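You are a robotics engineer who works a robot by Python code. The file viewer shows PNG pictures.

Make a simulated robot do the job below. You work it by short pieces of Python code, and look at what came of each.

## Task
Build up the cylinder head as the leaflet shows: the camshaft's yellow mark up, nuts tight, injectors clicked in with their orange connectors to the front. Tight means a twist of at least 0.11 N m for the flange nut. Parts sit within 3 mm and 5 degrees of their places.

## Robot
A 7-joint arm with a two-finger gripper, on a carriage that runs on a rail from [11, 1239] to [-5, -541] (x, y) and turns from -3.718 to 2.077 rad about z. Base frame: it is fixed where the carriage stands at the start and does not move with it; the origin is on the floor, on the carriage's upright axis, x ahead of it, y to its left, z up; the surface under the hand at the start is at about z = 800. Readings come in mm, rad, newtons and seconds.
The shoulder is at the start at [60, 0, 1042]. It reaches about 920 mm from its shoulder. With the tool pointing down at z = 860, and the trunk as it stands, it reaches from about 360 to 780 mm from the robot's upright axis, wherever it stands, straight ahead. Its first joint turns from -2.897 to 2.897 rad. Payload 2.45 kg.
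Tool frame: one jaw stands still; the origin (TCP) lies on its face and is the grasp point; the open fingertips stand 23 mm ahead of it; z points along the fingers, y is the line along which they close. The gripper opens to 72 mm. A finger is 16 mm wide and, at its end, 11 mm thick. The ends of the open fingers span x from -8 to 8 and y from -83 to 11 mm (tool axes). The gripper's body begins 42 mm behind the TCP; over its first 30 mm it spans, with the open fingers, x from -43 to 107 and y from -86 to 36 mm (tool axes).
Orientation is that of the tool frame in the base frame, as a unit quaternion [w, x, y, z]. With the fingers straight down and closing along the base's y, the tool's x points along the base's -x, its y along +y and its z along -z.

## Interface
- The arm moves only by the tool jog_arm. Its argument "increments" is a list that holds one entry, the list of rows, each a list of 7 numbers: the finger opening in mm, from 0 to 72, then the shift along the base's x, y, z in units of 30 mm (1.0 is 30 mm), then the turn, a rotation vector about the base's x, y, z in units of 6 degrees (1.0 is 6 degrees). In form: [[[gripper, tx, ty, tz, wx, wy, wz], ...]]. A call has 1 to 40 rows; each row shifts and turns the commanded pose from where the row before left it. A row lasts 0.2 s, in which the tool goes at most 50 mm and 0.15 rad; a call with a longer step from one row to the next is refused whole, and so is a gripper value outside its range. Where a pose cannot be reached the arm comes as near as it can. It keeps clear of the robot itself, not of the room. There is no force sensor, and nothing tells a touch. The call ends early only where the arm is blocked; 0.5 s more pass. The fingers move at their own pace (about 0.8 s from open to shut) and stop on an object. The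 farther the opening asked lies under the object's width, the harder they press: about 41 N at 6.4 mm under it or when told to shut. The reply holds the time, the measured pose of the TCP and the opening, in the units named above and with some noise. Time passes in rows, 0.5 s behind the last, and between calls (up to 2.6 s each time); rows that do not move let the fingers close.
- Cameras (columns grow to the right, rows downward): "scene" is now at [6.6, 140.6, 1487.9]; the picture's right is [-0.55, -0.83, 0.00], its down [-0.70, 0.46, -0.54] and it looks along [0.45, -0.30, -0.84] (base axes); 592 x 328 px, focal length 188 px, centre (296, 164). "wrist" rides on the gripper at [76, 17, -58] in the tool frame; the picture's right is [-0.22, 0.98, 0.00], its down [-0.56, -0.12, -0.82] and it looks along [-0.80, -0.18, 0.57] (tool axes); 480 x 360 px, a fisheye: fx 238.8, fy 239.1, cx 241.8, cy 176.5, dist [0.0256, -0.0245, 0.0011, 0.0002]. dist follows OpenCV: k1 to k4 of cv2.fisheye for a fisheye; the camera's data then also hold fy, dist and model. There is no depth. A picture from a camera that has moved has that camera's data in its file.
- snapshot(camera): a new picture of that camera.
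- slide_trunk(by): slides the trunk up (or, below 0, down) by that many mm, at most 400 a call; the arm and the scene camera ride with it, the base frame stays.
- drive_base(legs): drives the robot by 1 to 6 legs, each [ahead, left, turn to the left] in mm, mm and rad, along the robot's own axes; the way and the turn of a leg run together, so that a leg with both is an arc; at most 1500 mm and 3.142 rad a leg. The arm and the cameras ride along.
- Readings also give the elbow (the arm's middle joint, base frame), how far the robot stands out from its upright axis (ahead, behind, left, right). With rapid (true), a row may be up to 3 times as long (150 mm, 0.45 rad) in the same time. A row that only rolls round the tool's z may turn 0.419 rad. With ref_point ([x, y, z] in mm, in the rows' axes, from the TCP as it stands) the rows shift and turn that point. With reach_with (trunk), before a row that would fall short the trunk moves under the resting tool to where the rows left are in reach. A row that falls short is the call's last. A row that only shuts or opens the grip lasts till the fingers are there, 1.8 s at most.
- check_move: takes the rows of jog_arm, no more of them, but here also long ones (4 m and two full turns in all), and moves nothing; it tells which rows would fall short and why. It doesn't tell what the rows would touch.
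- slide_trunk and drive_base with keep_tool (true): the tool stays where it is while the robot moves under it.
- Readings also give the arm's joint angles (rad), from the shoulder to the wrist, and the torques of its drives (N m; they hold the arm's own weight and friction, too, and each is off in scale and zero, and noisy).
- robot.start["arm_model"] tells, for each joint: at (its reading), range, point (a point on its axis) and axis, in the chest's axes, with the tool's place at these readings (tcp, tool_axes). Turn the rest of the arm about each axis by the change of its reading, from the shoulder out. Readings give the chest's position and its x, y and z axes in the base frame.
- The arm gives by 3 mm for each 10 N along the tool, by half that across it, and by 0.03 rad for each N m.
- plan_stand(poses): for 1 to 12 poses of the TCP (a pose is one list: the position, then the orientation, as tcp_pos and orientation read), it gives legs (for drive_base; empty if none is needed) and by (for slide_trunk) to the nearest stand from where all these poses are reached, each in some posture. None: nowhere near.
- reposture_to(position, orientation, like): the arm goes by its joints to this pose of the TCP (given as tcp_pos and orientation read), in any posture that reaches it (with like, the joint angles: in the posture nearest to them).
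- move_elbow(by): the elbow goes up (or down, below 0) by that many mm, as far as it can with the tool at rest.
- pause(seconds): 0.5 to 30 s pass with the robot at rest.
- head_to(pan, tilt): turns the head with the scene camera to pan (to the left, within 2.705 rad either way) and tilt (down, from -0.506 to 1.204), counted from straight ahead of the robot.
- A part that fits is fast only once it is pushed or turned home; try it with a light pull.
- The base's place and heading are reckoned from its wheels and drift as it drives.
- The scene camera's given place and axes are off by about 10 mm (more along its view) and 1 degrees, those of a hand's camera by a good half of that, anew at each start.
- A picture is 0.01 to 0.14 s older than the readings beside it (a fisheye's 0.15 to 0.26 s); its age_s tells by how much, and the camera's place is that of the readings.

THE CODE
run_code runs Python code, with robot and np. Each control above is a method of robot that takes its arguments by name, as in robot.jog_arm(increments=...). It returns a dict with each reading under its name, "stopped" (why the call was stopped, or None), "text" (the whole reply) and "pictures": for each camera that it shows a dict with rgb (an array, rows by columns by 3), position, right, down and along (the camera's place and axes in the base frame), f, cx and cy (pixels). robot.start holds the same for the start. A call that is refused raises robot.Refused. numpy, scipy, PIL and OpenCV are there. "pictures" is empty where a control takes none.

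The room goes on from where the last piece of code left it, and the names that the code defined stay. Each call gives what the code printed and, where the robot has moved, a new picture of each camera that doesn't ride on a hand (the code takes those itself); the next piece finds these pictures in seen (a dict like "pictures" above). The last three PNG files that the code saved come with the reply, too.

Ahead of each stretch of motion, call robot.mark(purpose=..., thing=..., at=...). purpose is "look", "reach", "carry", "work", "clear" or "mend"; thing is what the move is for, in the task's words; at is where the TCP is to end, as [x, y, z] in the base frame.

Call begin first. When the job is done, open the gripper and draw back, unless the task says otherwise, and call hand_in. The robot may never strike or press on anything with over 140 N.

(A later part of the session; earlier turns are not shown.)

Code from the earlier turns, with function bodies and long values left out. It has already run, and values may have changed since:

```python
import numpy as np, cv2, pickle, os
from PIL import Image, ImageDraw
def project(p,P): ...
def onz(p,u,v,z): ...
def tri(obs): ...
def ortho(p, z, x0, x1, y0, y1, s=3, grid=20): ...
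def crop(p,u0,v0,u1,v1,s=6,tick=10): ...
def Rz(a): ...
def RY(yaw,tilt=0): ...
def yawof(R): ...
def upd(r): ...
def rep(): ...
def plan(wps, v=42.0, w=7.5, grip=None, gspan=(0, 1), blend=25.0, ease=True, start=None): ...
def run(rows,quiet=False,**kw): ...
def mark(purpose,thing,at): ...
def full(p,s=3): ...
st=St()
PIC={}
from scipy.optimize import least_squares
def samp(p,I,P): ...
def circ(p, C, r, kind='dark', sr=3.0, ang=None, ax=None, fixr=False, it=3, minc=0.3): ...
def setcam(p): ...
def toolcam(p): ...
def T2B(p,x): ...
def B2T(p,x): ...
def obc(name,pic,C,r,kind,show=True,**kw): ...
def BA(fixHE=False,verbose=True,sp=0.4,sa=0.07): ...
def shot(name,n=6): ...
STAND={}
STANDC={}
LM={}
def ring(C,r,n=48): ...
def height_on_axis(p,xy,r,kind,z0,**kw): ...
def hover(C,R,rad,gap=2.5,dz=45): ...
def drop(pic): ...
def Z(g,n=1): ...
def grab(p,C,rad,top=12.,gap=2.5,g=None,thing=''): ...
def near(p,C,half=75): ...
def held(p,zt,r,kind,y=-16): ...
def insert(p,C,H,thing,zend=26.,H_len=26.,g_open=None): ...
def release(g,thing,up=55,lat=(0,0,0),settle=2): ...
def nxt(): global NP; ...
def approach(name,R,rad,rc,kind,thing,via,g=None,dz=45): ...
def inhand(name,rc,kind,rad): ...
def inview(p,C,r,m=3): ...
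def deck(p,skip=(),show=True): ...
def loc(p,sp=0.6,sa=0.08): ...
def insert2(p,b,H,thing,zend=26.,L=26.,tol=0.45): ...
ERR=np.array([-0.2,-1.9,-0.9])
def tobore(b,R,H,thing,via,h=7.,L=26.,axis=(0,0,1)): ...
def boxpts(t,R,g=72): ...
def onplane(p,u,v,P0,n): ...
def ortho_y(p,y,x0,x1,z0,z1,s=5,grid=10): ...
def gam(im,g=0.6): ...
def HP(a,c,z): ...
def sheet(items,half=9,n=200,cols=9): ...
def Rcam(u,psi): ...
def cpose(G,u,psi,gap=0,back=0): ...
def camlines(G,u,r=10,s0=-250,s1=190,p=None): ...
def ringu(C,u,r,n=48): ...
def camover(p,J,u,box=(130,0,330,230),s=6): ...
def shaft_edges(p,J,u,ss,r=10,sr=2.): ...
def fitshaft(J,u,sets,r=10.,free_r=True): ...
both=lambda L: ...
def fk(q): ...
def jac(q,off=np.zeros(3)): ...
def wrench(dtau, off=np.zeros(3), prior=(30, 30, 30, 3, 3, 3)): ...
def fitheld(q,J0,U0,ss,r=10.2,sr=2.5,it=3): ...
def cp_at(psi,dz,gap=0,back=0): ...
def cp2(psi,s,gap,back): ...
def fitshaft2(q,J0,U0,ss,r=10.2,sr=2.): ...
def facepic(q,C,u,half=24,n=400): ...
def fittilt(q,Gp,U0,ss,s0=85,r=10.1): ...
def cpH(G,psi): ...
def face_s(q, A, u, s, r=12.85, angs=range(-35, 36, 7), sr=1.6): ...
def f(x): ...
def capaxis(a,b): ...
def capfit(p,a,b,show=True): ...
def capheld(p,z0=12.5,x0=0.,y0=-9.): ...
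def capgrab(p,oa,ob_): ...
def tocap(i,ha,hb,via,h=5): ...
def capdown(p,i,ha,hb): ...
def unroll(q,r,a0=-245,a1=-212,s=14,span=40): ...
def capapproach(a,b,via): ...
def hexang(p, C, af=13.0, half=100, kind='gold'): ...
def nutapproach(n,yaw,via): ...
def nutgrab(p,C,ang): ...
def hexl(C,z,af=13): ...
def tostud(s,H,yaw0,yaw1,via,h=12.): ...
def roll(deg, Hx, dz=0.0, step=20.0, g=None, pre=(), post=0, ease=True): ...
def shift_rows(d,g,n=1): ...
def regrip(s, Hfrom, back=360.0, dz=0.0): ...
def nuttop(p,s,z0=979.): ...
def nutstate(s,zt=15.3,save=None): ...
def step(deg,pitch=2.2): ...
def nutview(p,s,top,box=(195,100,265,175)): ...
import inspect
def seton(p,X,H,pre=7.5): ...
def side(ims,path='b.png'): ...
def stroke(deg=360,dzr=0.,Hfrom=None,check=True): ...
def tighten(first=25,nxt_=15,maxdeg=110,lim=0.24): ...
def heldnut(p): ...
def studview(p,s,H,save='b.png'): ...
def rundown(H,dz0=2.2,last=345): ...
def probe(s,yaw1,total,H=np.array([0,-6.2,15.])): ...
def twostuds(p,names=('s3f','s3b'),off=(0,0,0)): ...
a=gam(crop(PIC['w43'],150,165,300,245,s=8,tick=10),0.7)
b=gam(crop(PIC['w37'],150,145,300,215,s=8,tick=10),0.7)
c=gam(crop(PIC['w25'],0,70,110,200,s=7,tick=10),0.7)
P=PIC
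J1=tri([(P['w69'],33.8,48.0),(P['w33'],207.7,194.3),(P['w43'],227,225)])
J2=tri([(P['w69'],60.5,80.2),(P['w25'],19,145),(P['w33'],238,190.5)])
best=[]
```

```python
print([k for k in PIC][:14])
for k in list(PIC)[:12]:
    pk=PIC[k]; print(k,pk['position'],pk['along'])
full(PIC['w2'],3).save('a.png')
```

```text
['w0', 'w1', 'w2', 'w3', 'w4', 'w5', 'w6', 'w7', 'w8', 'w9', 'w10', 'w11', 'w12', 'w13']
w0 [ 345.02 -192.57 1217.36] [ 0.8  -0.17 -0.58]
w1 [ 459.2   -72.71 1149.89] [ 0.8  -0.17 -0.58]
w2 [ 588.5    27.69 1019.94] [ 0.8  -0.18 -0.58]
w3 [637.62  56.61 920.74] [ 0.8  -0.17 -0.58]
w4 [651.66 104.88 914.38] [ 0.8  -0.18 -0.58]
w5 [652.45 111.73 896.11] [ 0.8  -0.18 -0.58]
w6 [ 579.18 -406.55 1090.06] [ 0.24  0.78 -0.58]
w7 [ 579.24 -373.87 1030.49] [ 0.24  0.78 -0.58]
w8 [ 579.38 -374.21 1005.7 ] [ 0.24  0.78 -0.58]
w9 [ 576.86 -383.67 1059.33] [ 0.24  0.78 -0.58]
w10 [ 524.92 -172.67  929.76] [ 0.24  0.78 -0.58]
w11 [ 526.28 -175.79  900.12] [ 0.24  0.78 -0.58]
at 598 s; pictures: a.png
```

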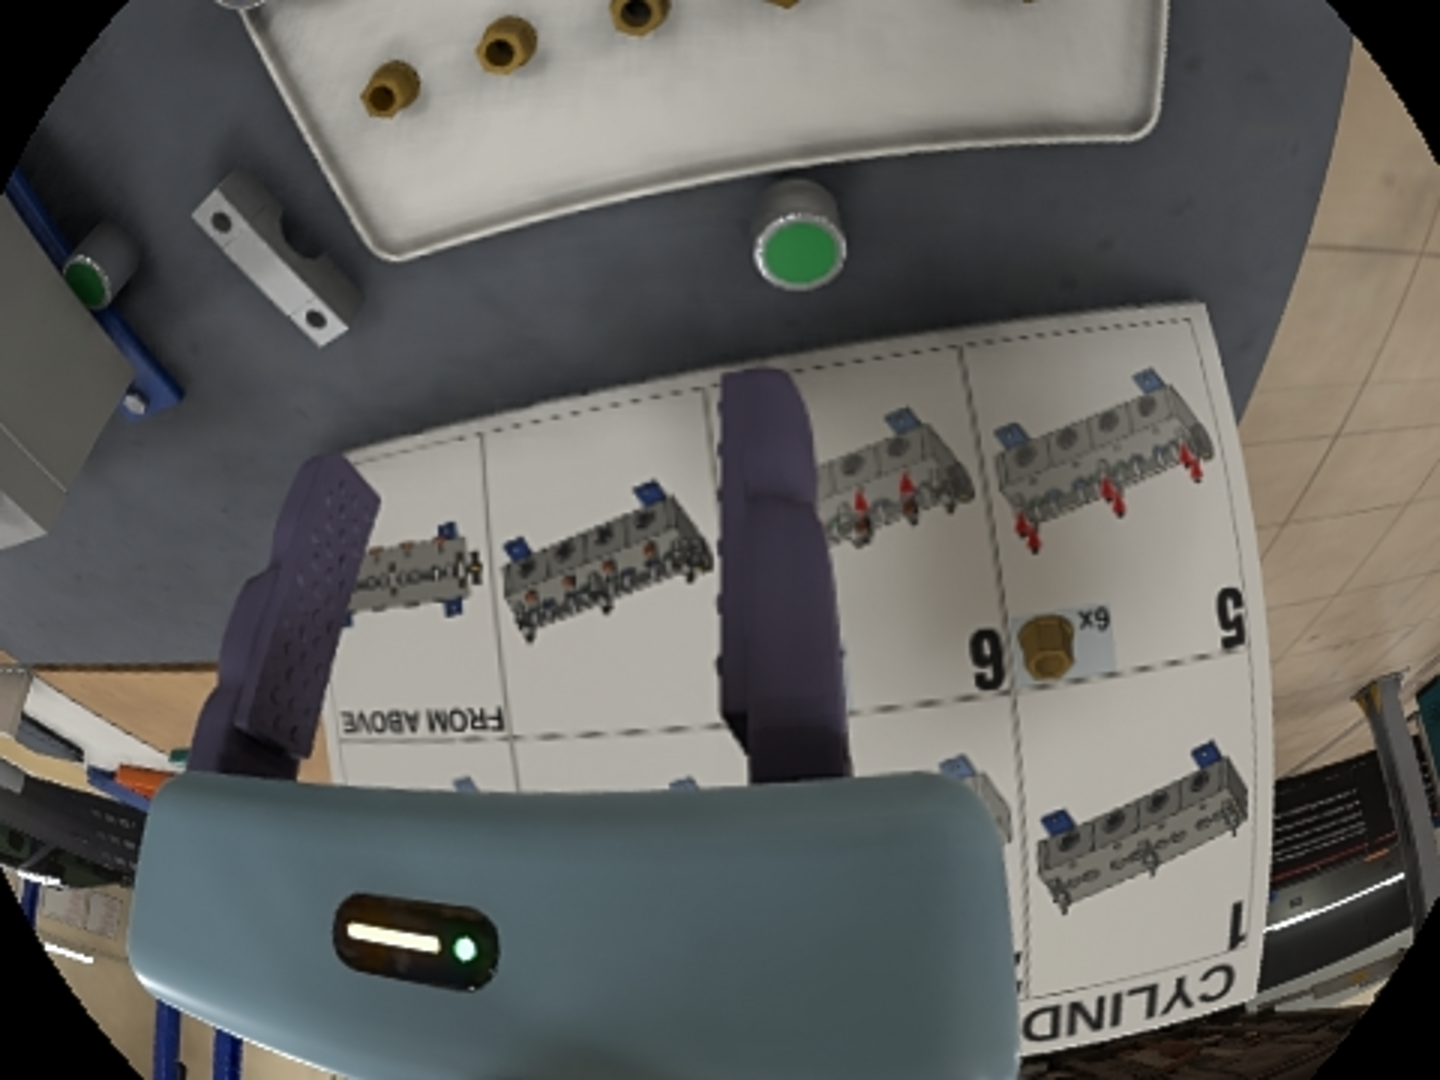

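```python
release(20,'flange nut',up=44,settle=0)
print('tau7 free',st.tau[6])
pos0=st.pos.copy()
mark('reach','injector',st.pos+[0,-240,0])
r=robot.drive_base(legs=[[0.,-240.,0.]]); print(r['text']); 
print(STANDC,STAND)
```

```text
t 599.7 pos [ 634.1 -669.7 1033. ] err [ 0.26 -2.37 -2.24] yaw 96.5 rerr [-0.24 -0.1  -0.51] w 19.8 
  q [ 0.26  1.2  -1.23  0.75  0.42  1.98  3.  ] tau [  0.19 -29.59  -5.23  -4.42  -0.07   0.17  -0.03] stop None
tau7 free -0.03
t: 601.8
tcp_pos: [629.2, -907.7, 1032.8]
orientation: [0.001, 0.746, -0.666, 0.002]
width: 19.8
joint angles: [0.257, 1.199, -1.225, 0.747, 0.415, 1.983, 2.993]
joint torques: [-0.19, -30.22, -5.5, -4.14, 0.03, 0.02, -0.02]
elbow: [416.4, -663.8, 1177.2]
trunk travel left (down, up): [-526.0, 64.0]
robot x, y, heading: [-4.2, -533.8, 0.003]
stands out: [715.0, 228.0, 1981.0, 484.0]
chest position: [-6.5, -531.7, 1043.6]
chest axes: [[1.0, -0.0014, 0.0003], [0.0014, 1.0, 0.0], [-0.0003, 0.0, 1.0]]
head pan, tilt: [-0.583, 1.002]
{1: array([   0., -290.,  800.])} {0: array([ 0.06,  0.51, -0.05, -0.01, -0.01, -0.03])}
at 602 s; pictures: scene
```

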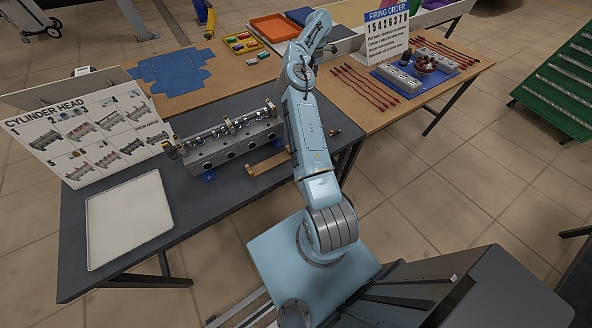

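```python
upd(r); st.cp=st.pos-np.array([0.4,-1.4,-1.5]); st.cR=Rz(0.3)@st.R; st.cR=RY(yawof(st.cR))
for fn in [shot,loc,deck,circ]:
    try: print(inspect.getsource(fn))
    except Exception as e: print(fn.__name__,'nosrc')
st.stand=2; STANDC[2]=np.array([-4.,-534.,800.]); STAND[2]=np.zeros(6)
p=shot(nxt()); full(p,2).save('a.png'); print(p['name'],p['T'][0])
```

```text
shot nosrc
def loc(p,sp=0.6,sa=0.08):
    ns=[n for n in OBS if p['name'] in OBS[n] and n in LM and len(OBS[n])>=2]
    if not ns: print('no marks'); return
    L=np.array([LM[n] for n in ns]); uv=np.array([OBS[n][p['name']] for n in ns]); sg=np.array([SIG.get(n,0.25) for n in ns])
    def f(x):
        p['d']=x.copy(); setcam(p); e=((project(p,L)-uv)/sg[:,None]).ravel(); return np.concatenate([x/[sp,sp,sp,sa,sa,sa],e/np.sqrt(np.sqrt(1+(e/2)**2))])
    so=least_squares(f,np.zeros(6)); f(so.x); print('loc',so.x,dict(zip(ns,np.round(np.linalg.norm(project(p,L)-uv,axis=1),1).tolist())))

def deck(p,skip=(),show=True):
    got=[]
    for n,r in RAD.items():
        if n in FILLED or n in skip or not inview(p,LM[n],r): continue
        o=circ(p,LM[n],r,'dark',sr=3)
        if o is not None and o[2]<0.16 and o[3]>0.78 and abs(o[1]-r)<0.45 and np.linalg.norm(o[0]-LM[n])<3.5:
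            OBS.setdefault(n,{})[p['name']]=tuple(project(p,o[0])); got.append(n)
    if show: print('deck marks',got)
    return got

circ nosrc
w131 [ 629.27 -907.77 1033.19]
at 602 s; pictures: a.png
```

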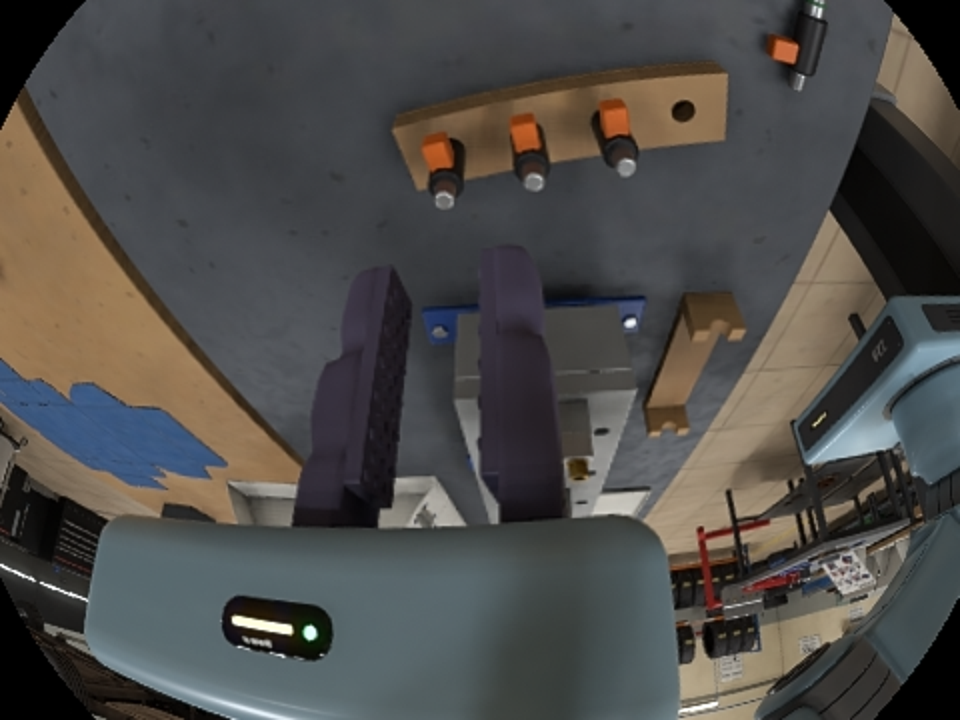

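```python
pA=p
gam(crop(p,195,35,335,115,s=8,tick=10),0.7).save('a.png')
gam(crop(p,365,0,435,60,s=14,tick=10),0.7).save('b.png')
ortho(p,866,520,700,-890,-810,s=6,grid=10).save('c.png')
print('i4',circ(p,LM['i4'],7.28,'dark',sr=6),LM['i4'])
print(project(p,np.array([[560.3,-849.1,878.7],[609.3,-842,878.7],[658.5,-835.4,878.7]])))
```

```text
i4 (array([ 558.74, -616.5 ,  915.54]), 7.220647602867302, 0.4639507986105249, 1.0) [ 558.69 -616.23  915.54]
[[312.36  84.54]
 [266.83  91.87]
 [222.13 100.49]]
at 602 s; pictures: a.png, b.png, c.png
```

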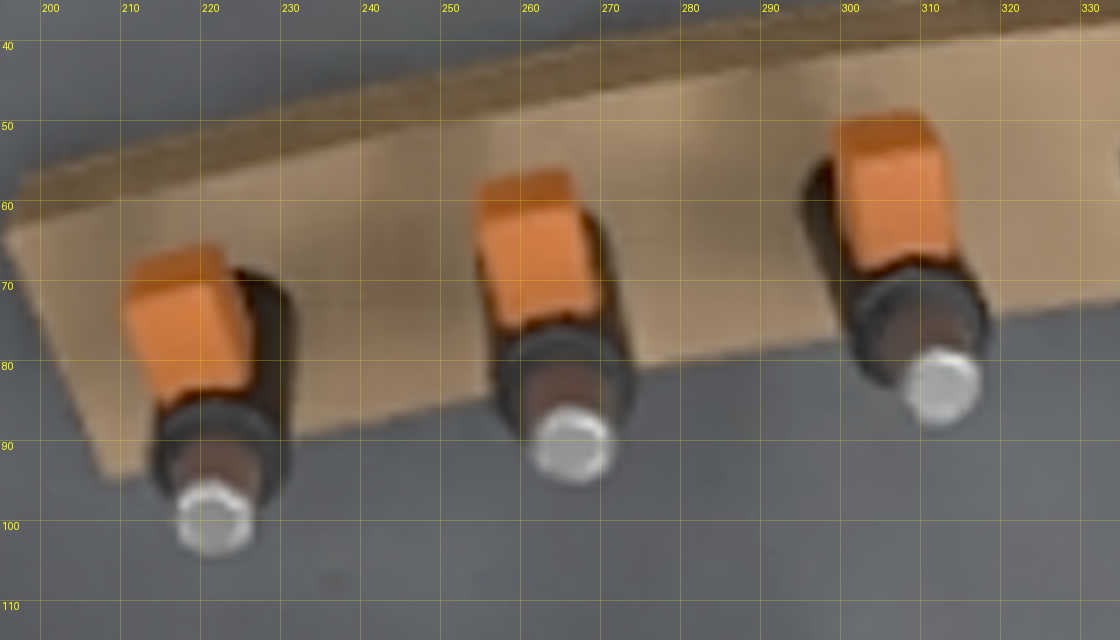

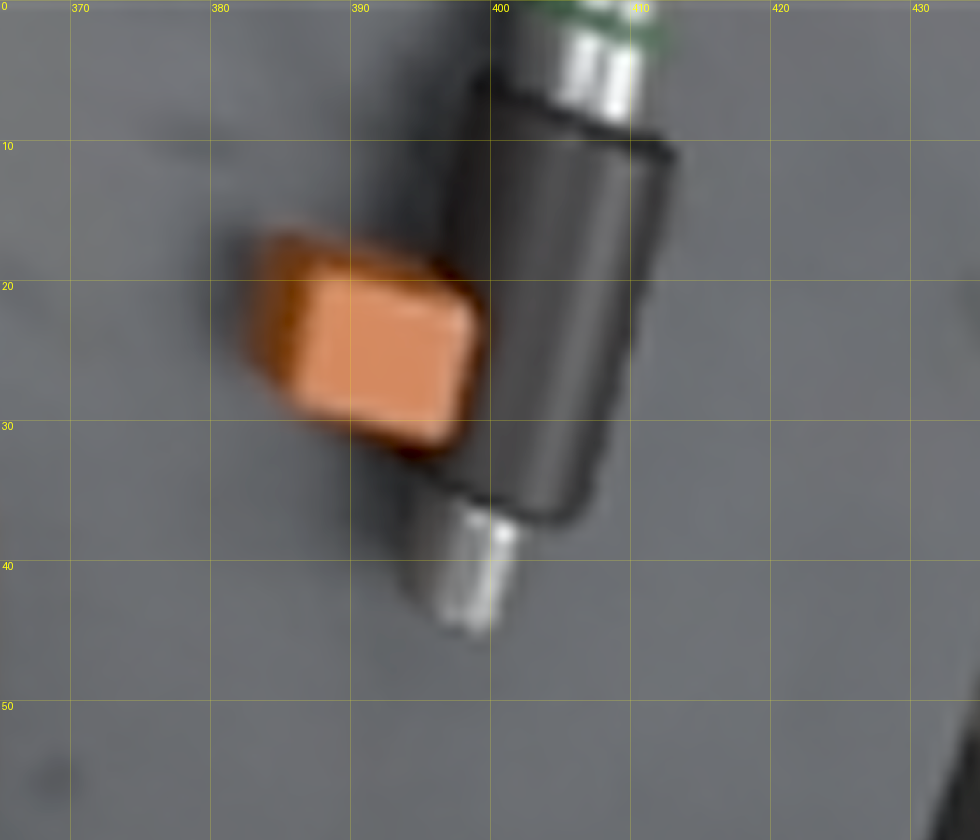

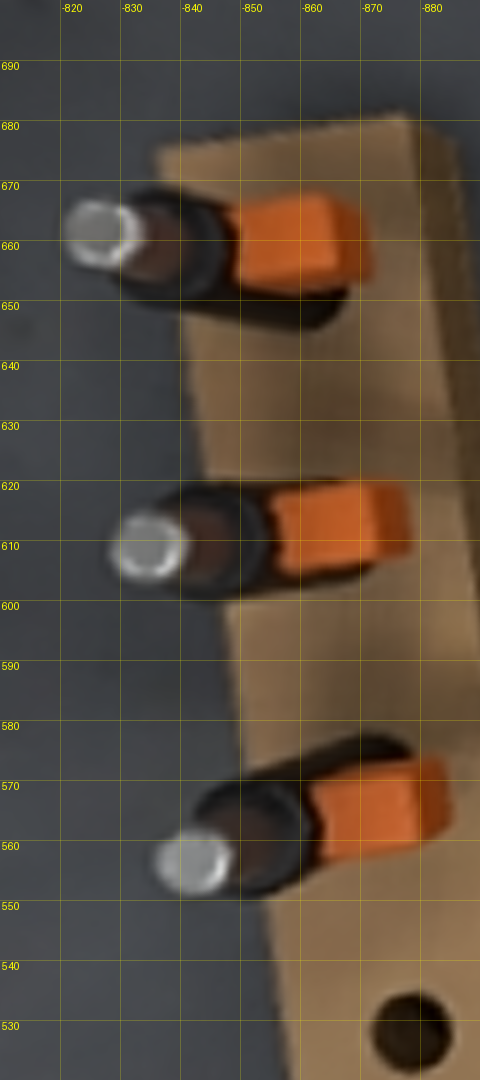

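```python
P=PIC
J1=tri([(P['w69'],33.8,48.0),(P['w33'],207.7,194.3),(pA,312.7,83.3)]); print(J1)
J2=tri([(P['w69'],60.5,80.2),(P['w25'],19,145),(pA,266.6,90.8)]); print(J2)
J3=tri([(P['w69'],88.5,110.8),(pA,221.8,99.8)]); print(J3)
print('hole',tri([(P['w43'],205.8,203.8),(pA,341.7,55.5)]))
print('corner',tri([(P['w69'],107.7,106.5),(pA,195.8,64)]),tri([(P['w69'],133.7,92.3),(pA,208.5,95.2)]))
gam(ortho(pA,810,400,470,-950,-850,s=10,grid=10),0.7).save('c.png')
IM=dict(rb=10.,L=40.,ri=5.5,Li=13.,rn=7.,Ln=20.,c0=9.,c1=25.,cw=14.,ct=3.,ch=14.)
def injlines(T,u,c,M=None):
    # T top of the inlet, u axis tip->head, c connector direction
    M=M or IM; T=np.array(T,float); u=np.array(u,float); c=np.array(c,float); w=np.cross(u,c); a=np.linspace(0,2*np.pi,48)
    rg=lambda d,r:(T-u*d)+r*(np.outer(np.cos(a),c)+np.outer(np.sin(a),w))
    L=[(rg(0,M['ri']),(0,255,255)),(rg(M['Li'],M['rb']),(255,0,0)),(rg(M['Li']+M['L'],M['rb']),(255,0,0)),(rg(M['Li']+M['L']+M['Ln'],M['rn']),(0,255,0))]
    V=[T-u*(M['Li']+M['ct']+k*M['ch'])+c*x+w*y for k in (0,1) for x,y in [(M['c0'],-M['cw']/2),(M['c1'],-M['cw']/2),(M['c1'],M['cw']/2),(M['c0'],M['cw']/2)]]
    for i,j in [(0,1),(1,2),(2,3),(3,0),(4,5),(5,6),(6,7),(7,4),(0,4),(1,5),(2,6),(3,7)]: L.append((np.linspace(V[i],V[j],12),(255,255,0)))
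    return L
def draw(p,Ls,box,s=8,g=0.7):
    im=gam(crop(p,*box,s=s,tick=0),g); d=ImageDraw.Draw(im)
    for L,col in Ls:
        for x in (project(p,L)-box[:2])*s: d.rectangle((x[0],x[1],x[0]+1,x[1]+1),fill=col)
    return im
cv=lambda a:np.array([np.cos(np.radians(a)),np.sin(np.radians(a)),0.])
UP=np.array([0,0,1.])
Ls=sum([injlines(J[0],UP,cv(-82)) for J in (J1,J2,J3)],[])
draw(pA,Ls,(195,35,335,115)).save('a.png'); draw(P['w69'],Ls,(20,10,130,125)).save('b.png')
```

```text
(array([ 560.11, -850.11,  877.72]), [0.17874313364671374, 0.2104034735144895, 0.286938838051704])
(array([ 609.64, -843.07,  878.41]), [0.1967960666157285, 0.2645807876771439, 0.18933234277565908])
(array([ 658.79, -835.95,  878.14]), [0.017514494349132763, 0.026748824442636394])
hole (array([ 509.93, -857.36,  823.13]), [0.17056556624375596, 0.2992417677165399])
corner (array([ 691.71, -856.85,  823.34]), [0.07842036892243459, 0.09937787413620659]) (array([ 684.97, -806.91,  823.22]), [0.14125055123387834, 0.13635696784432763])
at 602 s; pictures: c.png, a.png, b.png
```

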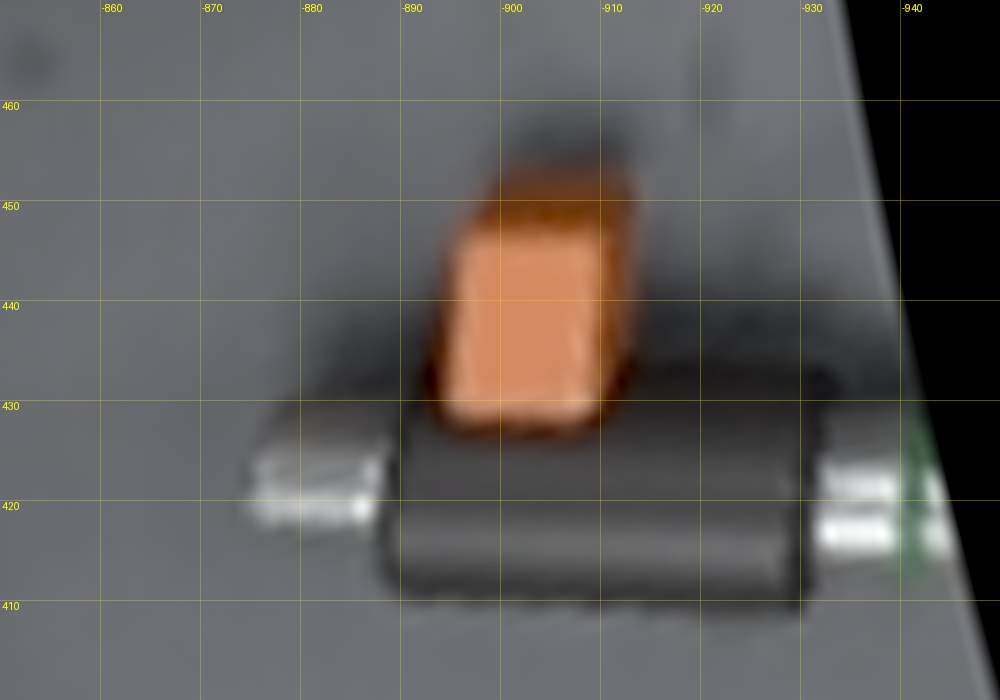

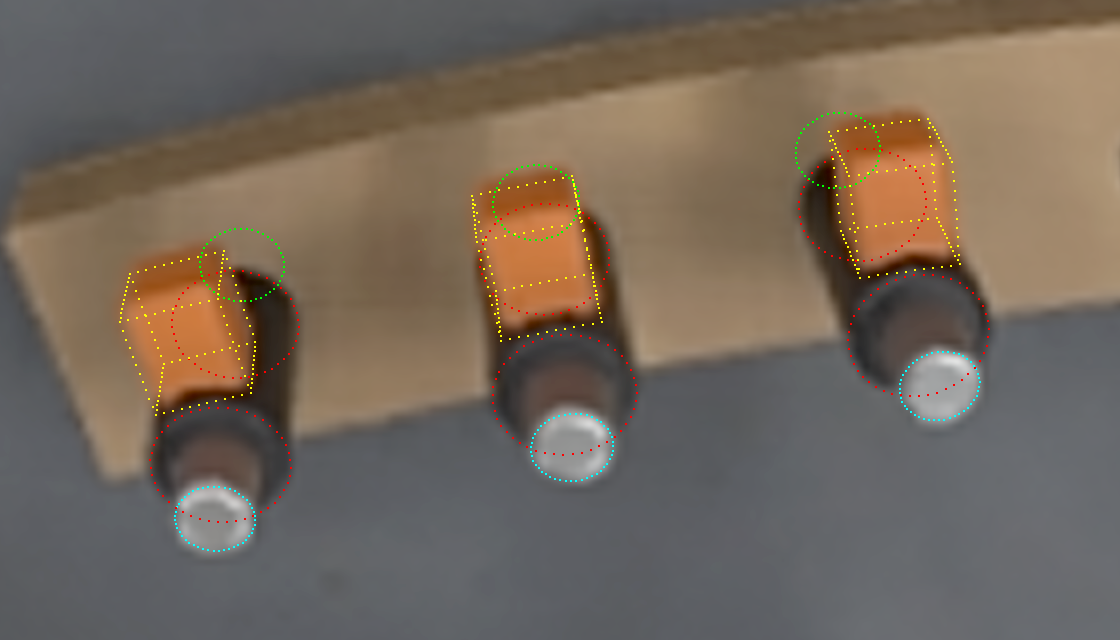

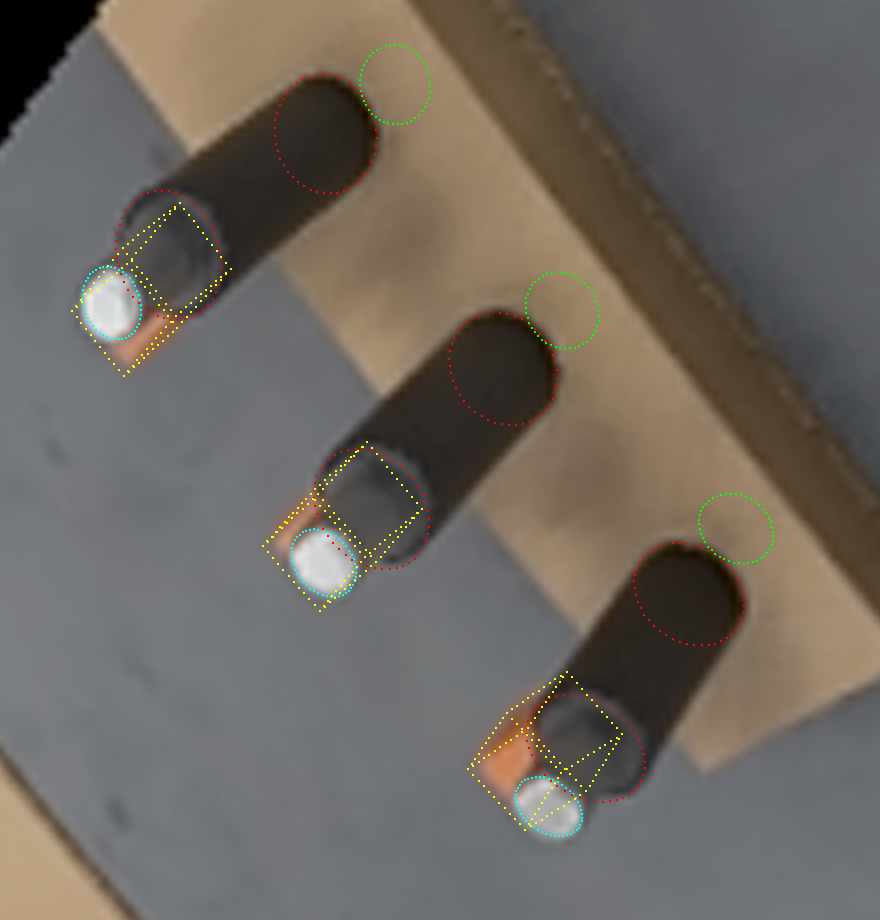

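```python
IM.update(L=42.,ct=5.5,c1=25.)
LJ={'J1':np.array([560.1,-850.1,878.1]),'J2':np.array([609.6,-843.1,878.1]),'J3':np.array([658.8,-836.0,878.1])}
HOLE=np.array([510.3,-857.2,823.2])
def injapproach(T,yaw,via,h=34.):
    Rg=RY(yaw); th=T-Rg@np.array([0,-14.,h]); rows=plan(via+[(th+[0,0,25],Rg),(th-ERR,Rg)],v=[42]*(len(via)+1)+[20],w=8.3,grip=34)
    r=robot.check_move(increments=[rows]); print(len(rows),r['text'])
    if 'every row' not in r['text']: return None
    mark('reach','injector',th); run(rows+Z(34,2))
    p=shot(nxt()); o=circ(p,T,5.5,'bright',sr=3); print(o,T)
    draw(p,injlines(T,UP,cv(yaw-180)),(170,40,300,170),s=7).save('b.png'); full(p,2).save('a.png'); return p,o
ERR=np.array([0.4,-1.4,-1.5])
r=injapproach(LJ['J3'],-262,[]); rep()
```

```text
6 every row is in reach
t 603.4 pos [ 645.6 -837.9  910.6] err [ 1.06 -1.35 -3.  ] yaw 97.7 rerr [ 0.   0.  -0.3] w 34.2 
  q [ 0.01  1.38 -1.35  1.07  0.74  1.78  2.97] tau [ -0.01 -29.74  -7.85  -2.78   0.     0.08   0.  ] stop None
(array([ 660.59, -834.33,  878.1 ]), 5.185686202010528, 0.18523014962274909, 0.8333333333333334) [ 658.8 -836.   878.1]
t 603.4 pos [ 645.6 -837.9  910.6] err [ 1.06 -1.35 -3.  ] yaw 97.7 rerr [ 0.   0.  -0.3] w 34.2 
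  q [ 0.01  1.38 -1.35  1.07  0.74  1.78  2.97] tau [ -0.01 -29.74  -7.85  -2.78   0.     0.08   0.  ] stop None
at 603 s; pictures: scene, b.png, a.png
```

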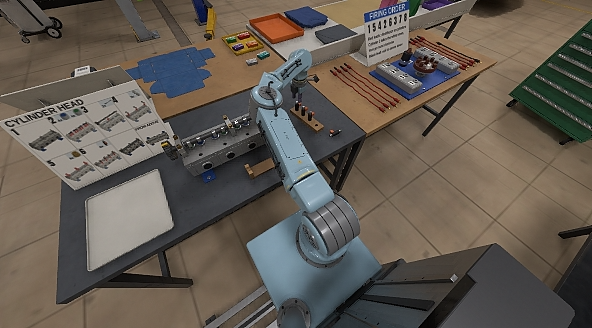

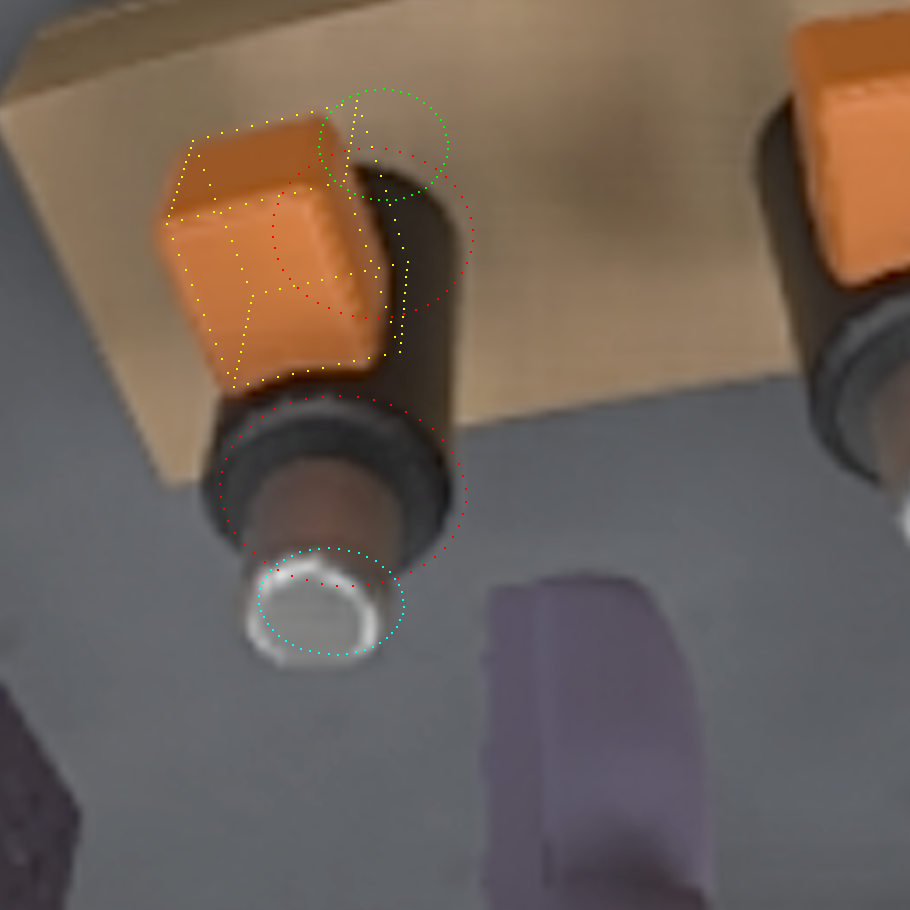

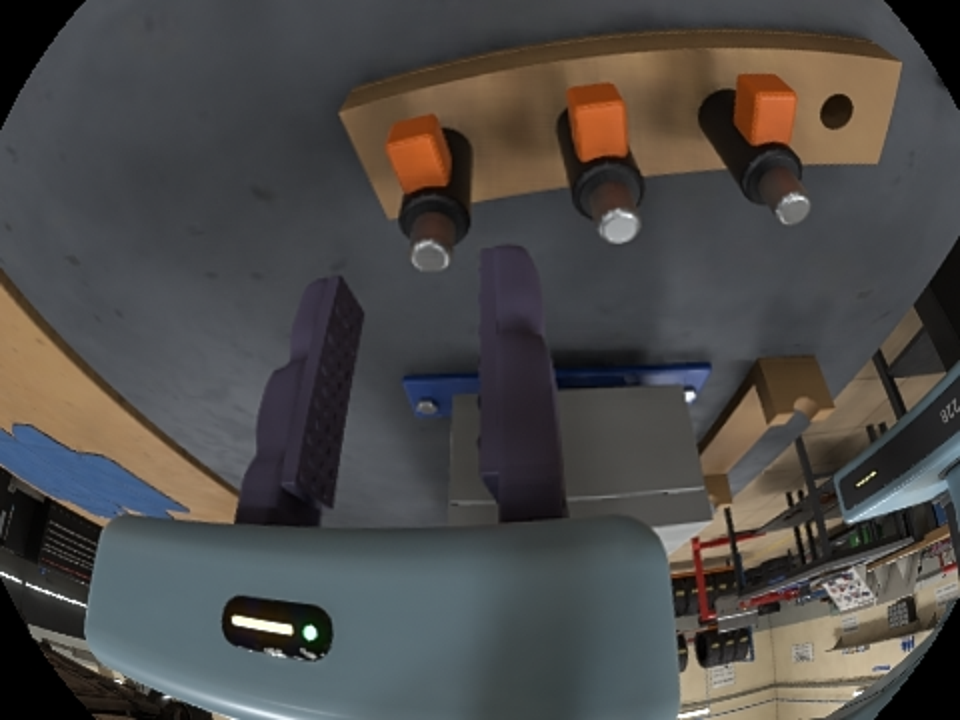

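```python
from scipy.spatial import ConvexHull
from scipy.ndimage import map_coordinates, gaussian_filter
p,o=r; pB=p
def chans(p):
    a=p['rgb'].astype(float); L=a.mean(2); O=(a[...,0]-a[...,2])/(a.sum(2)+30)
    return {'dark':-np.log(L+15),'orange':O*3}
def frame_uc(u,c):
    u=np.array(u,float)/np.linalg.norm(u); c=np.array(c,float); c=c-u*(c@u); c/=np.linalg.norm(c); return u,c,np.cross(u,c)
def local_pts(M):
    # points of the connector (rounded box) and the body (cylinder) in the injector's frame (c,w,u), origin at the inlet's top
    rr=M.get('rr',1.5); sp=[]
    for th in np.linspace(0,np.pi,9):
        for ph in np.linspace(0,2*np.pi,16,endpoint=False): sp.append([np.sin(th)*np.cos(ph),np.sin(th)*np.sin(ph),np.cos(th)])
    sp=np.array(sp)*rr; z0=-(M['Li']+M['ct']); C=[]
    for x in (8+rr,M['c1']-rr):
        for y in (-M['cw']/2+rr,M['cw']/2-rr):
            for z in (z0-rr,z0-M['ch']+rr): C.append(sp+[x,y,z])
    a=np.linspace(0,2*np.pi,90,endpoint=False); B=[]
    for z,rb in [(-M['Li'],M['rb']-1),(-M['Li']-0.3,M['rb']-0.3),(-M['Li']-1,M['rb']),(-M['Li']-M['L']+1,M['rb']),(-M['Li']-M['L'],M['rb']-1)]: B.append(np.c_[rb*np.cos(a),rb*np.sin(a),np.full(90,z)])
    I=[np.c_[M['ri']*np.cos(a),M['ri']*np.sin(a),np.full(90,z)] for z in (0,-M['Li'])]
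    return np.vstack(C),np.vstack(B),np.vstack(I)
def hullsamples(p,Xl,toW,step=1.5):
    uv=project(p,toW(Xl)); h=ConvexHull(uv).vertices; out=[]; acc=0
    for i,j in zip(h,np.roll(h,-1)):
        d=uv[j]-uv[i]; L=np.linalg.norm(d)
        if L<1e-6: continue
        n=np.array([d[1],-d[0]])/L
        while acc<L: f=acc/L; out.append((i,j,f,n)); acc+=step
        acc-=L
    return out,uv[h]
def inside(poly,q,m=0.):
    d=np.roll(poly,-1,0)-poly; n=np.c_[d[:,1],-d[:,0]]/np.maximum(np.linalg.norm(d,axis=1),1e-9)[:,None]
    return (((q-poly)*n).sum(1)<m).all()
def edges(p,T,u,c,M,sr=3.,parts=('orange','dark'),mask=None):
    u,c,w=frame_uc(u,c); Rm=np.c_[c,w,u]; toW=lambda X:T+X@Rm.T; C,B,I=local_pts(M); ch=p.setdefault('_ch',None) or chans(p); p['_ch']=ch
    sc,pc=hullsamples(p,C,toW); sb,pb=hullsamples(p,B,toW); _,pi_=hullsamples(p,I,toW); out=[]; ts=np.arange(-sr,sr+0.01,0.25)
    for kind,S,Xl,k in [('orange',sc,C,0),('dark',sb,B,1)]:
        if kind not in parts: continue
        for i,j,f,n in S:
            x=Xl[i]*(1-f)+Xl[j]*f; q=project(p,toW(x[None]))[0]
            if not(3<q[0]<476 and 3<q[1]<356) or (mask is not None and not mask(q)): continue
            if k==0 and x[0]<12.5: continue
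            if k==1 and (inside(pc,q,2.5) or inside(pi_,q,2.)): continue
            v=map_coordinates(ch[kind],[q[1]+ts*n[1]-0.5*PXO,q[0]+ts*n[0]-0.5*PXO],order=1); g=-np.gradient(gaussian_filter(v,2)); m=np.argmax(g)
            if m<2 or m>len(ts)-3 or g[m]<0.02: continue
            den=g[m-1]-2*g[m]+g[m+1]; dt=ts[m]+(0.25*0.5*(g[m-1]-g[m+1])/den if den<0 else 0)
            out.append((k,i,j,f,n,q+n*dt))
    return out
def eresid(p,E,T,u,c,M,LP=None):
    u,c,w=frame_uc(u,c); Rm=np.c_[c,w,u]; LP=LP or local_pts(M)
    X=np.array([LP[k][i]*(1-f)+LP[k][j]*f for k,i,j,f,n,q in E]); uv=project(p,T+X@Rm.T)
    return ((uv-np.array([e[5] for e in E]))*np.array([e[4] for e in E])).sum(1)
# pixel convention check
print(project(p,(p['position']+100*p['along'])[None]),p['cx'],p['cy'])
```

```text
[[241.82 176.47]] 241.8 176.5
at 603 s; pictures: none, as the robot has not moved
```

```python
Itest=np.tile(np.arange(480.),(360,1)); val,uv=samp(p,Itest,LJ['J3'][None,None,:]); print(val,uv)
PXO=float(np.round((uv.ravel()[0]-val.ravel()[0])*2)); print('PXO',PXO)
M=dict(IM); M.update(cw=13.,rr=1.5)
keys=['rb','L','Li','c1','cw','ct','ch']
Js=['J1','J2','J3']; pics=[pB,pA,PIC['w69']]
x=np.concatenate([np.concatenate([LJ[j][:2]+[1.2,1.],[-82.]]) for j in Js]+[[M[k] for k in keys]]+[np.zeros(3),[-1.2,-1.,0],[-1.2,-1.,0]])
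def unpack(x):
    Mx=dict(M); Mx.update(dict(zip(keys,x[9:16]))); return Mx,x[16:].reshape(3,3)
for it,sr in enumerate([4,3,2,1.5]):
    Mx,off=unpack(x); EE={(a,b):edges(pk,np.r_[x[3*b:3*b+2],878.1]+off[a],UP,cv(x[3*b+2]),Mx,sr=sr,parts=('orange','dark') if a<2 else ('dark',)) for a,pk in enumerate(pics) for b in range(3)}
    def f(x):
        Mx,off=unpack(x); LP=local_pts(Mx)
        e=np.concatenate([eresid(pics[a],E,np.r_[x[3*b:3*b+2],878.1]+off[a],UP,cv(x[3*b+2]),Mx,LP) for (a,b),E in EE.items() if E])
        return np.concatenate([e/0.3,off[0]/[.01,.01,.5],off[1]/[1.5,1.5,.6],off[2]/[2,2,.6],[(Mx['Li']+Mx['L']-54.9)/0.3,(Mx['rb']-10)/0.3,(Mx['Li']-13)/1.]])
    so=least_squares(f,x,loss='soft_l1'); x=so.x; print(np.sqrt(np.median(so.fun**2))*0.3,len(so.fun))
Mx,off=unpack(x); print(x[:9].reshape(3,3),{k:round(v,2) for k,v in Mx.items()},off)
def drawE(p,items,box,s=6,g=0.7):
    im=gam(crop(p,*box,s=s,tick=0),g); d=ImageDraw.Draw(im)
    for T,u,c,Mm in items:
        u,c,w=frame_uc(u,c); Rm=np.c_[c,w,u]
        for Xl,col in zip(local_pts(Mm),[(255,255,0),(255,0,0),(0,255,255)]):
            _,poly=hullsamples(p,Xl,lambda X:T+X@Rm.T); q=(poly-box[:2])*s; d.line([tuple(v) for v in q]+[tuple(q[0])],fill=col)
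    return im
drawE(pB,[(np.r_[x[3*b:3*b+2],878.1]+off[0],UP,cv(x[3*b+2]),Mx) for b in range(3)],(185,30,415,145),s=6).save('a.png')
```

```text
[[217.26]] [[[217.26 126.09]]]
PXO -0.0
0.15214193063271503 621
0.1584933146013579 618
0.15768953568421065 620
0.15399262997564653 621
[[ 561.12 -849.52  -81.83]
 [ 610.76 -842.18  -81.07]
 [ 660.41 -834.95  -82.59]] {'rb': np.float64(10.17), 'L': np.float64(41.11), 'ri': 5.5, 'Li': np.float64(13.67), 'rn': 7.0, 'Ln': 20.0, 'c0': 9.0, 'c1': np.float64(25.16), 'cw': np.float64(14.72), 'ct': np.float64(5.17), 'ch': np.float64(15.19), 'rr': 1.5} [[ 0.    0.    0.27]
 [-1.35 -0.72  0.38]
 [-0.85 -2.02 -0.6 ]]
at 603 s; pictures: a.png
```

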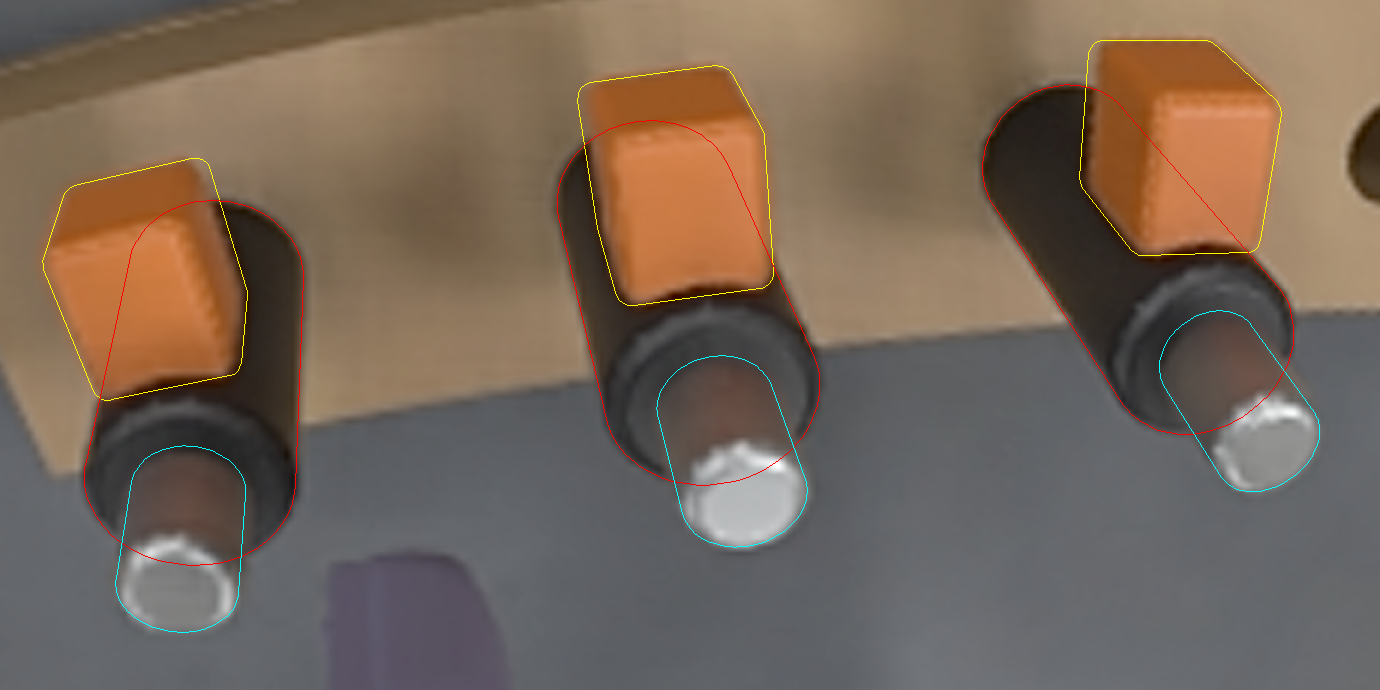

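```python
IM=Mx; LJ={j:np.r_[x[3*b:3*b+2],878.35] for b,j in enumerate(Js)}
def injfit(p,T0,a0,sz=0.4,mask=None,srs=(5,3,2,1.5)):
    y=np.r_[T0,a0]; LP=local_pts(IM)
    for sr in srs:
        E=edges(p,y[:3],UP,cv(y[3]),IM,sr=sr,mask=mask)
        so=least_squares(lambda v:np.r_[eresid(p,E,v[:3],UP,cv(v[3]),IM,LP)/0.3,(v[2]-T0[2])/sz*2],y,loss='soft_l1'); y=so.x
    print('inj',y,'res %.2f n %d'%(np.sqrt(np.median(so.fun**2))*0.3,len(E))); return y[:3],y[3]
ZT=-17.
def injgrab(p,T,ang):
    c=B2T(p,T); yaw=yawof(p['T'][1]); dy=(ang+180-yaw+180)%360-180; Rn=Rz(dy)@st.cR; print('dy',dy)
    t=st.cp+p['T'][1]@c-Rz(dy)@p['T'][1]@np.array([0,-10.7,ZT]); sy=Rn@np.array([0,1.,0])
    mark('reach','injector',t)
    run(plan([(t+[0,0,28]+2.5*sy,Rn),(t+[0,0,7]+1.8*sy,Rn),(t,Rn)],v=[22,18,7])+Z(st.g)+Z(0,2))
    q=shot(nxt()); print('top in tool',B2T(q,T)); return q
q=injgrab(pB,LJ['J3'],-82.0); full(q,2).save('a.png'); rep()
```

```text
dy 0.2557811951690496
t 605.6 pos [ 651.1 -837.3  860.7] err [ 2.   -2.61 -2.47] yaw 97.7 rerr [ 0.    0.   -0.55] w 19.5 
  q [ 0.02  1.45 -1.33  1.06  0.83  1.71  3.01] tau [ -0.03 -29.62  -7.85  -2.19  -0.04   0.09   0.01] stop None
top in tool [ -1.26 -10.41 -17.61]
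t 605.6 pos [ 651.1 -837.3  860.7] err [ 2.   -2.61 -2.47] yaw 97.7 rerr [ 0.    0.   -0.55] w 19.5 
  q [ 0.02  1.45 -1.33  1.06  0.83  1.71  3.01] tau [ -0.03 -29.62  -7.85  -2.19  -0.04   0.09   0.01] stop None
at 606 s; pictures: scene, a.png
```

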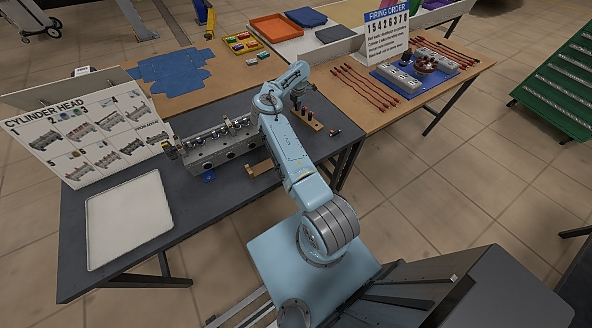

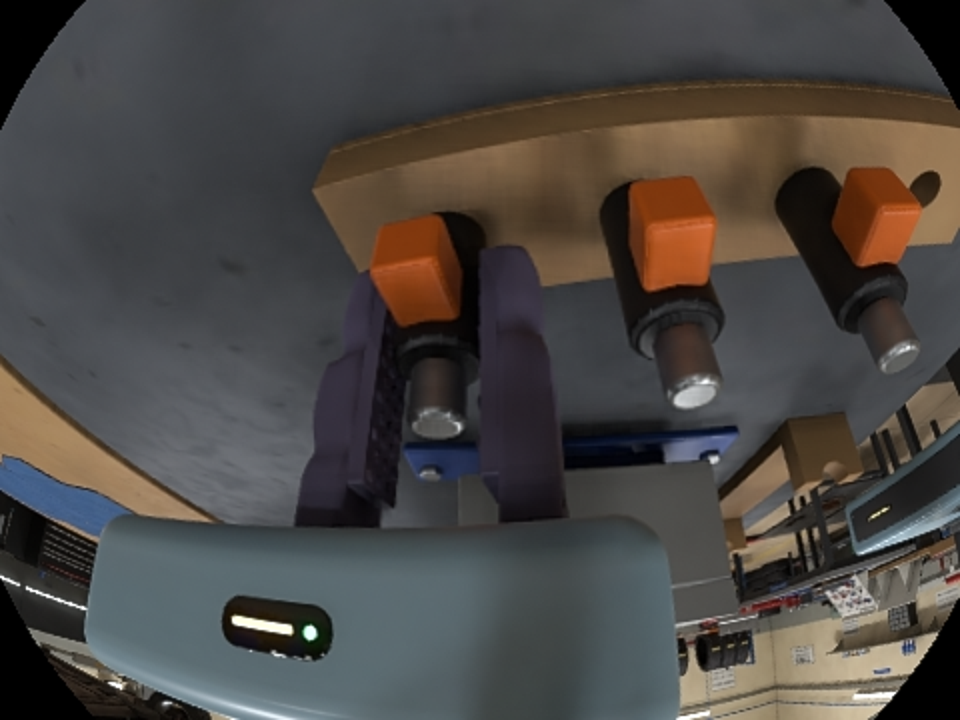

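```python
def fingermask(q):
    # picture regions not covered by the fingers (for a 19.5 mm opening)
    u,v=q
    if u>237.5 and v>119 and u<290: return False
    if v>132 and u<206 and u>140: return False
    return v<255
T2,a2=injfit(q,LJ['J2'],-82,sz=1.5); T1,a1=injfit(q,LJ['J1'],-82,sz=1.5); off=0.5*(T2-LJ['J2']+T1-LJ['J1']); print('off',T2-LJ['J2'],T1-LJ['J1'])
print('by neighbours',B2T(q,LJ['J3']+T2-LJ['J2']))
T3,a3=injfit(q,LJ['J3']+T2-LJ['J2'],-82,sz=0.5,mask=fingermask,srs=(3,2,1.5)); print('direct',B2T(q,T3),a3+180-yawof(q['T'][1]))
drawE(q,[(T3,UP,cv(a3),IM),(T2,UP,cv(a2),IM)],(175,80,375,230),s=6).save('a.png')
```

```text
inj [ 610.19 -843.55  877.76  -81.16] res 0.19 n 157
inj [ 560.59 -850.8   877.77  -83.02] res 0.17 n 156
off [-0.57 -1.37 -0.59] [-0.54 -1.28 -0.58]
by neighbours [  0.02  -9.66 -17.01]
inj [ 660.31 -835.39  876.61  -81.82] res 0.13 n 68
direct [ -0.84 -10.25 -15.86] 0.43480058832115276
at 606 s; pictures: a.png
```

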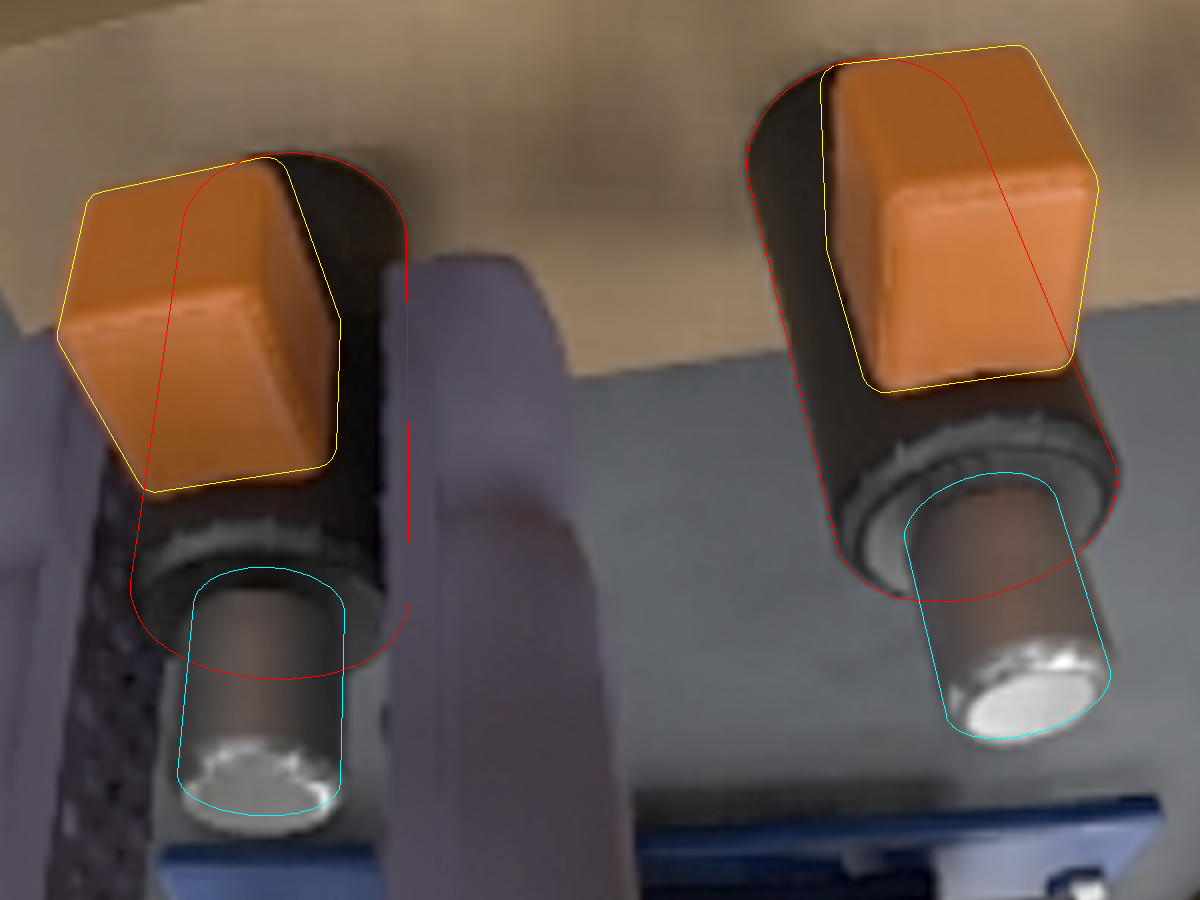

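```python
HT=np.array([0.,-9.7,-17.0]); LB=IM['Li']+IM['L']
def tohole(n,HT,yaw0,via,yaw1=-0.9,h=32.):
    Rg=RY(yaw1); t=LM[n]+[0,0,h]-Rg@(HT+[0,0,LB]); p0=st.cp.copy()
    pts=[p0+[0,0,42]]+[np.array(v,float) for v in via]+[t+[0,0,25]-ERR]
    L=np.cumsum([0]+[np.linalg.norm(pts[i+1]-pts[i]) for i in range(len(pts)-1)]); L/=L[-1]
    rows=plan([(p0+[0,0,12],st.cR)]+[(P_,RY(yaw0+(yaw1-yaw0)*f)) for P_,f in zip(pts,L)]+[(t-ERR,Rg)],v=[12,20]+[42]*(len(pts)-1)+[14],w=8.4)
    r=robot.check_move(increments=[rows[:40]]); print(len(rows),r['text'])
    if 'every row' not in r['text']: return None
    mark('carry','injector',t); run(rows+Z(st.g,3))
    p=shot(nxt()); full(p,2).save('a.png'); return p
p=tohole('i1',HT,-262,[[615,-785,1000],[570,-690,1050],[555,-520,1050],[556,-400,1040]])
rep()
```

```text
37 every row is in reach
t 613.7 pos [ 560.9 -307.3  985.3] err [-0.15 -1.92 -1.51] yaw -1.3 rerr [ 0.12  0.11 -0.36] w 19.5 
  q [-0.61  0.68 -0.3   1.59 -0.05  1.06 -0.04] tau [  0.05 -24.2   -1.6   -7.83  -0.25   0.18   0.02] stop None
t 613.7 pos [ 560.9 -307.3  985.3] err [-0.15 -1.92 -1.51] yaw -1.3 rerr [ 0.12  0.11 -0.36] w 19.5 
  q [-0.61  0.68 -0.3   1.59 -0.05  1.06 -0.04] tau [  0.05 -24.2   -1.6   -7.83  -0.25   0.18   0.02] stop None
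at 614 s; pictures: scene, a.png
```

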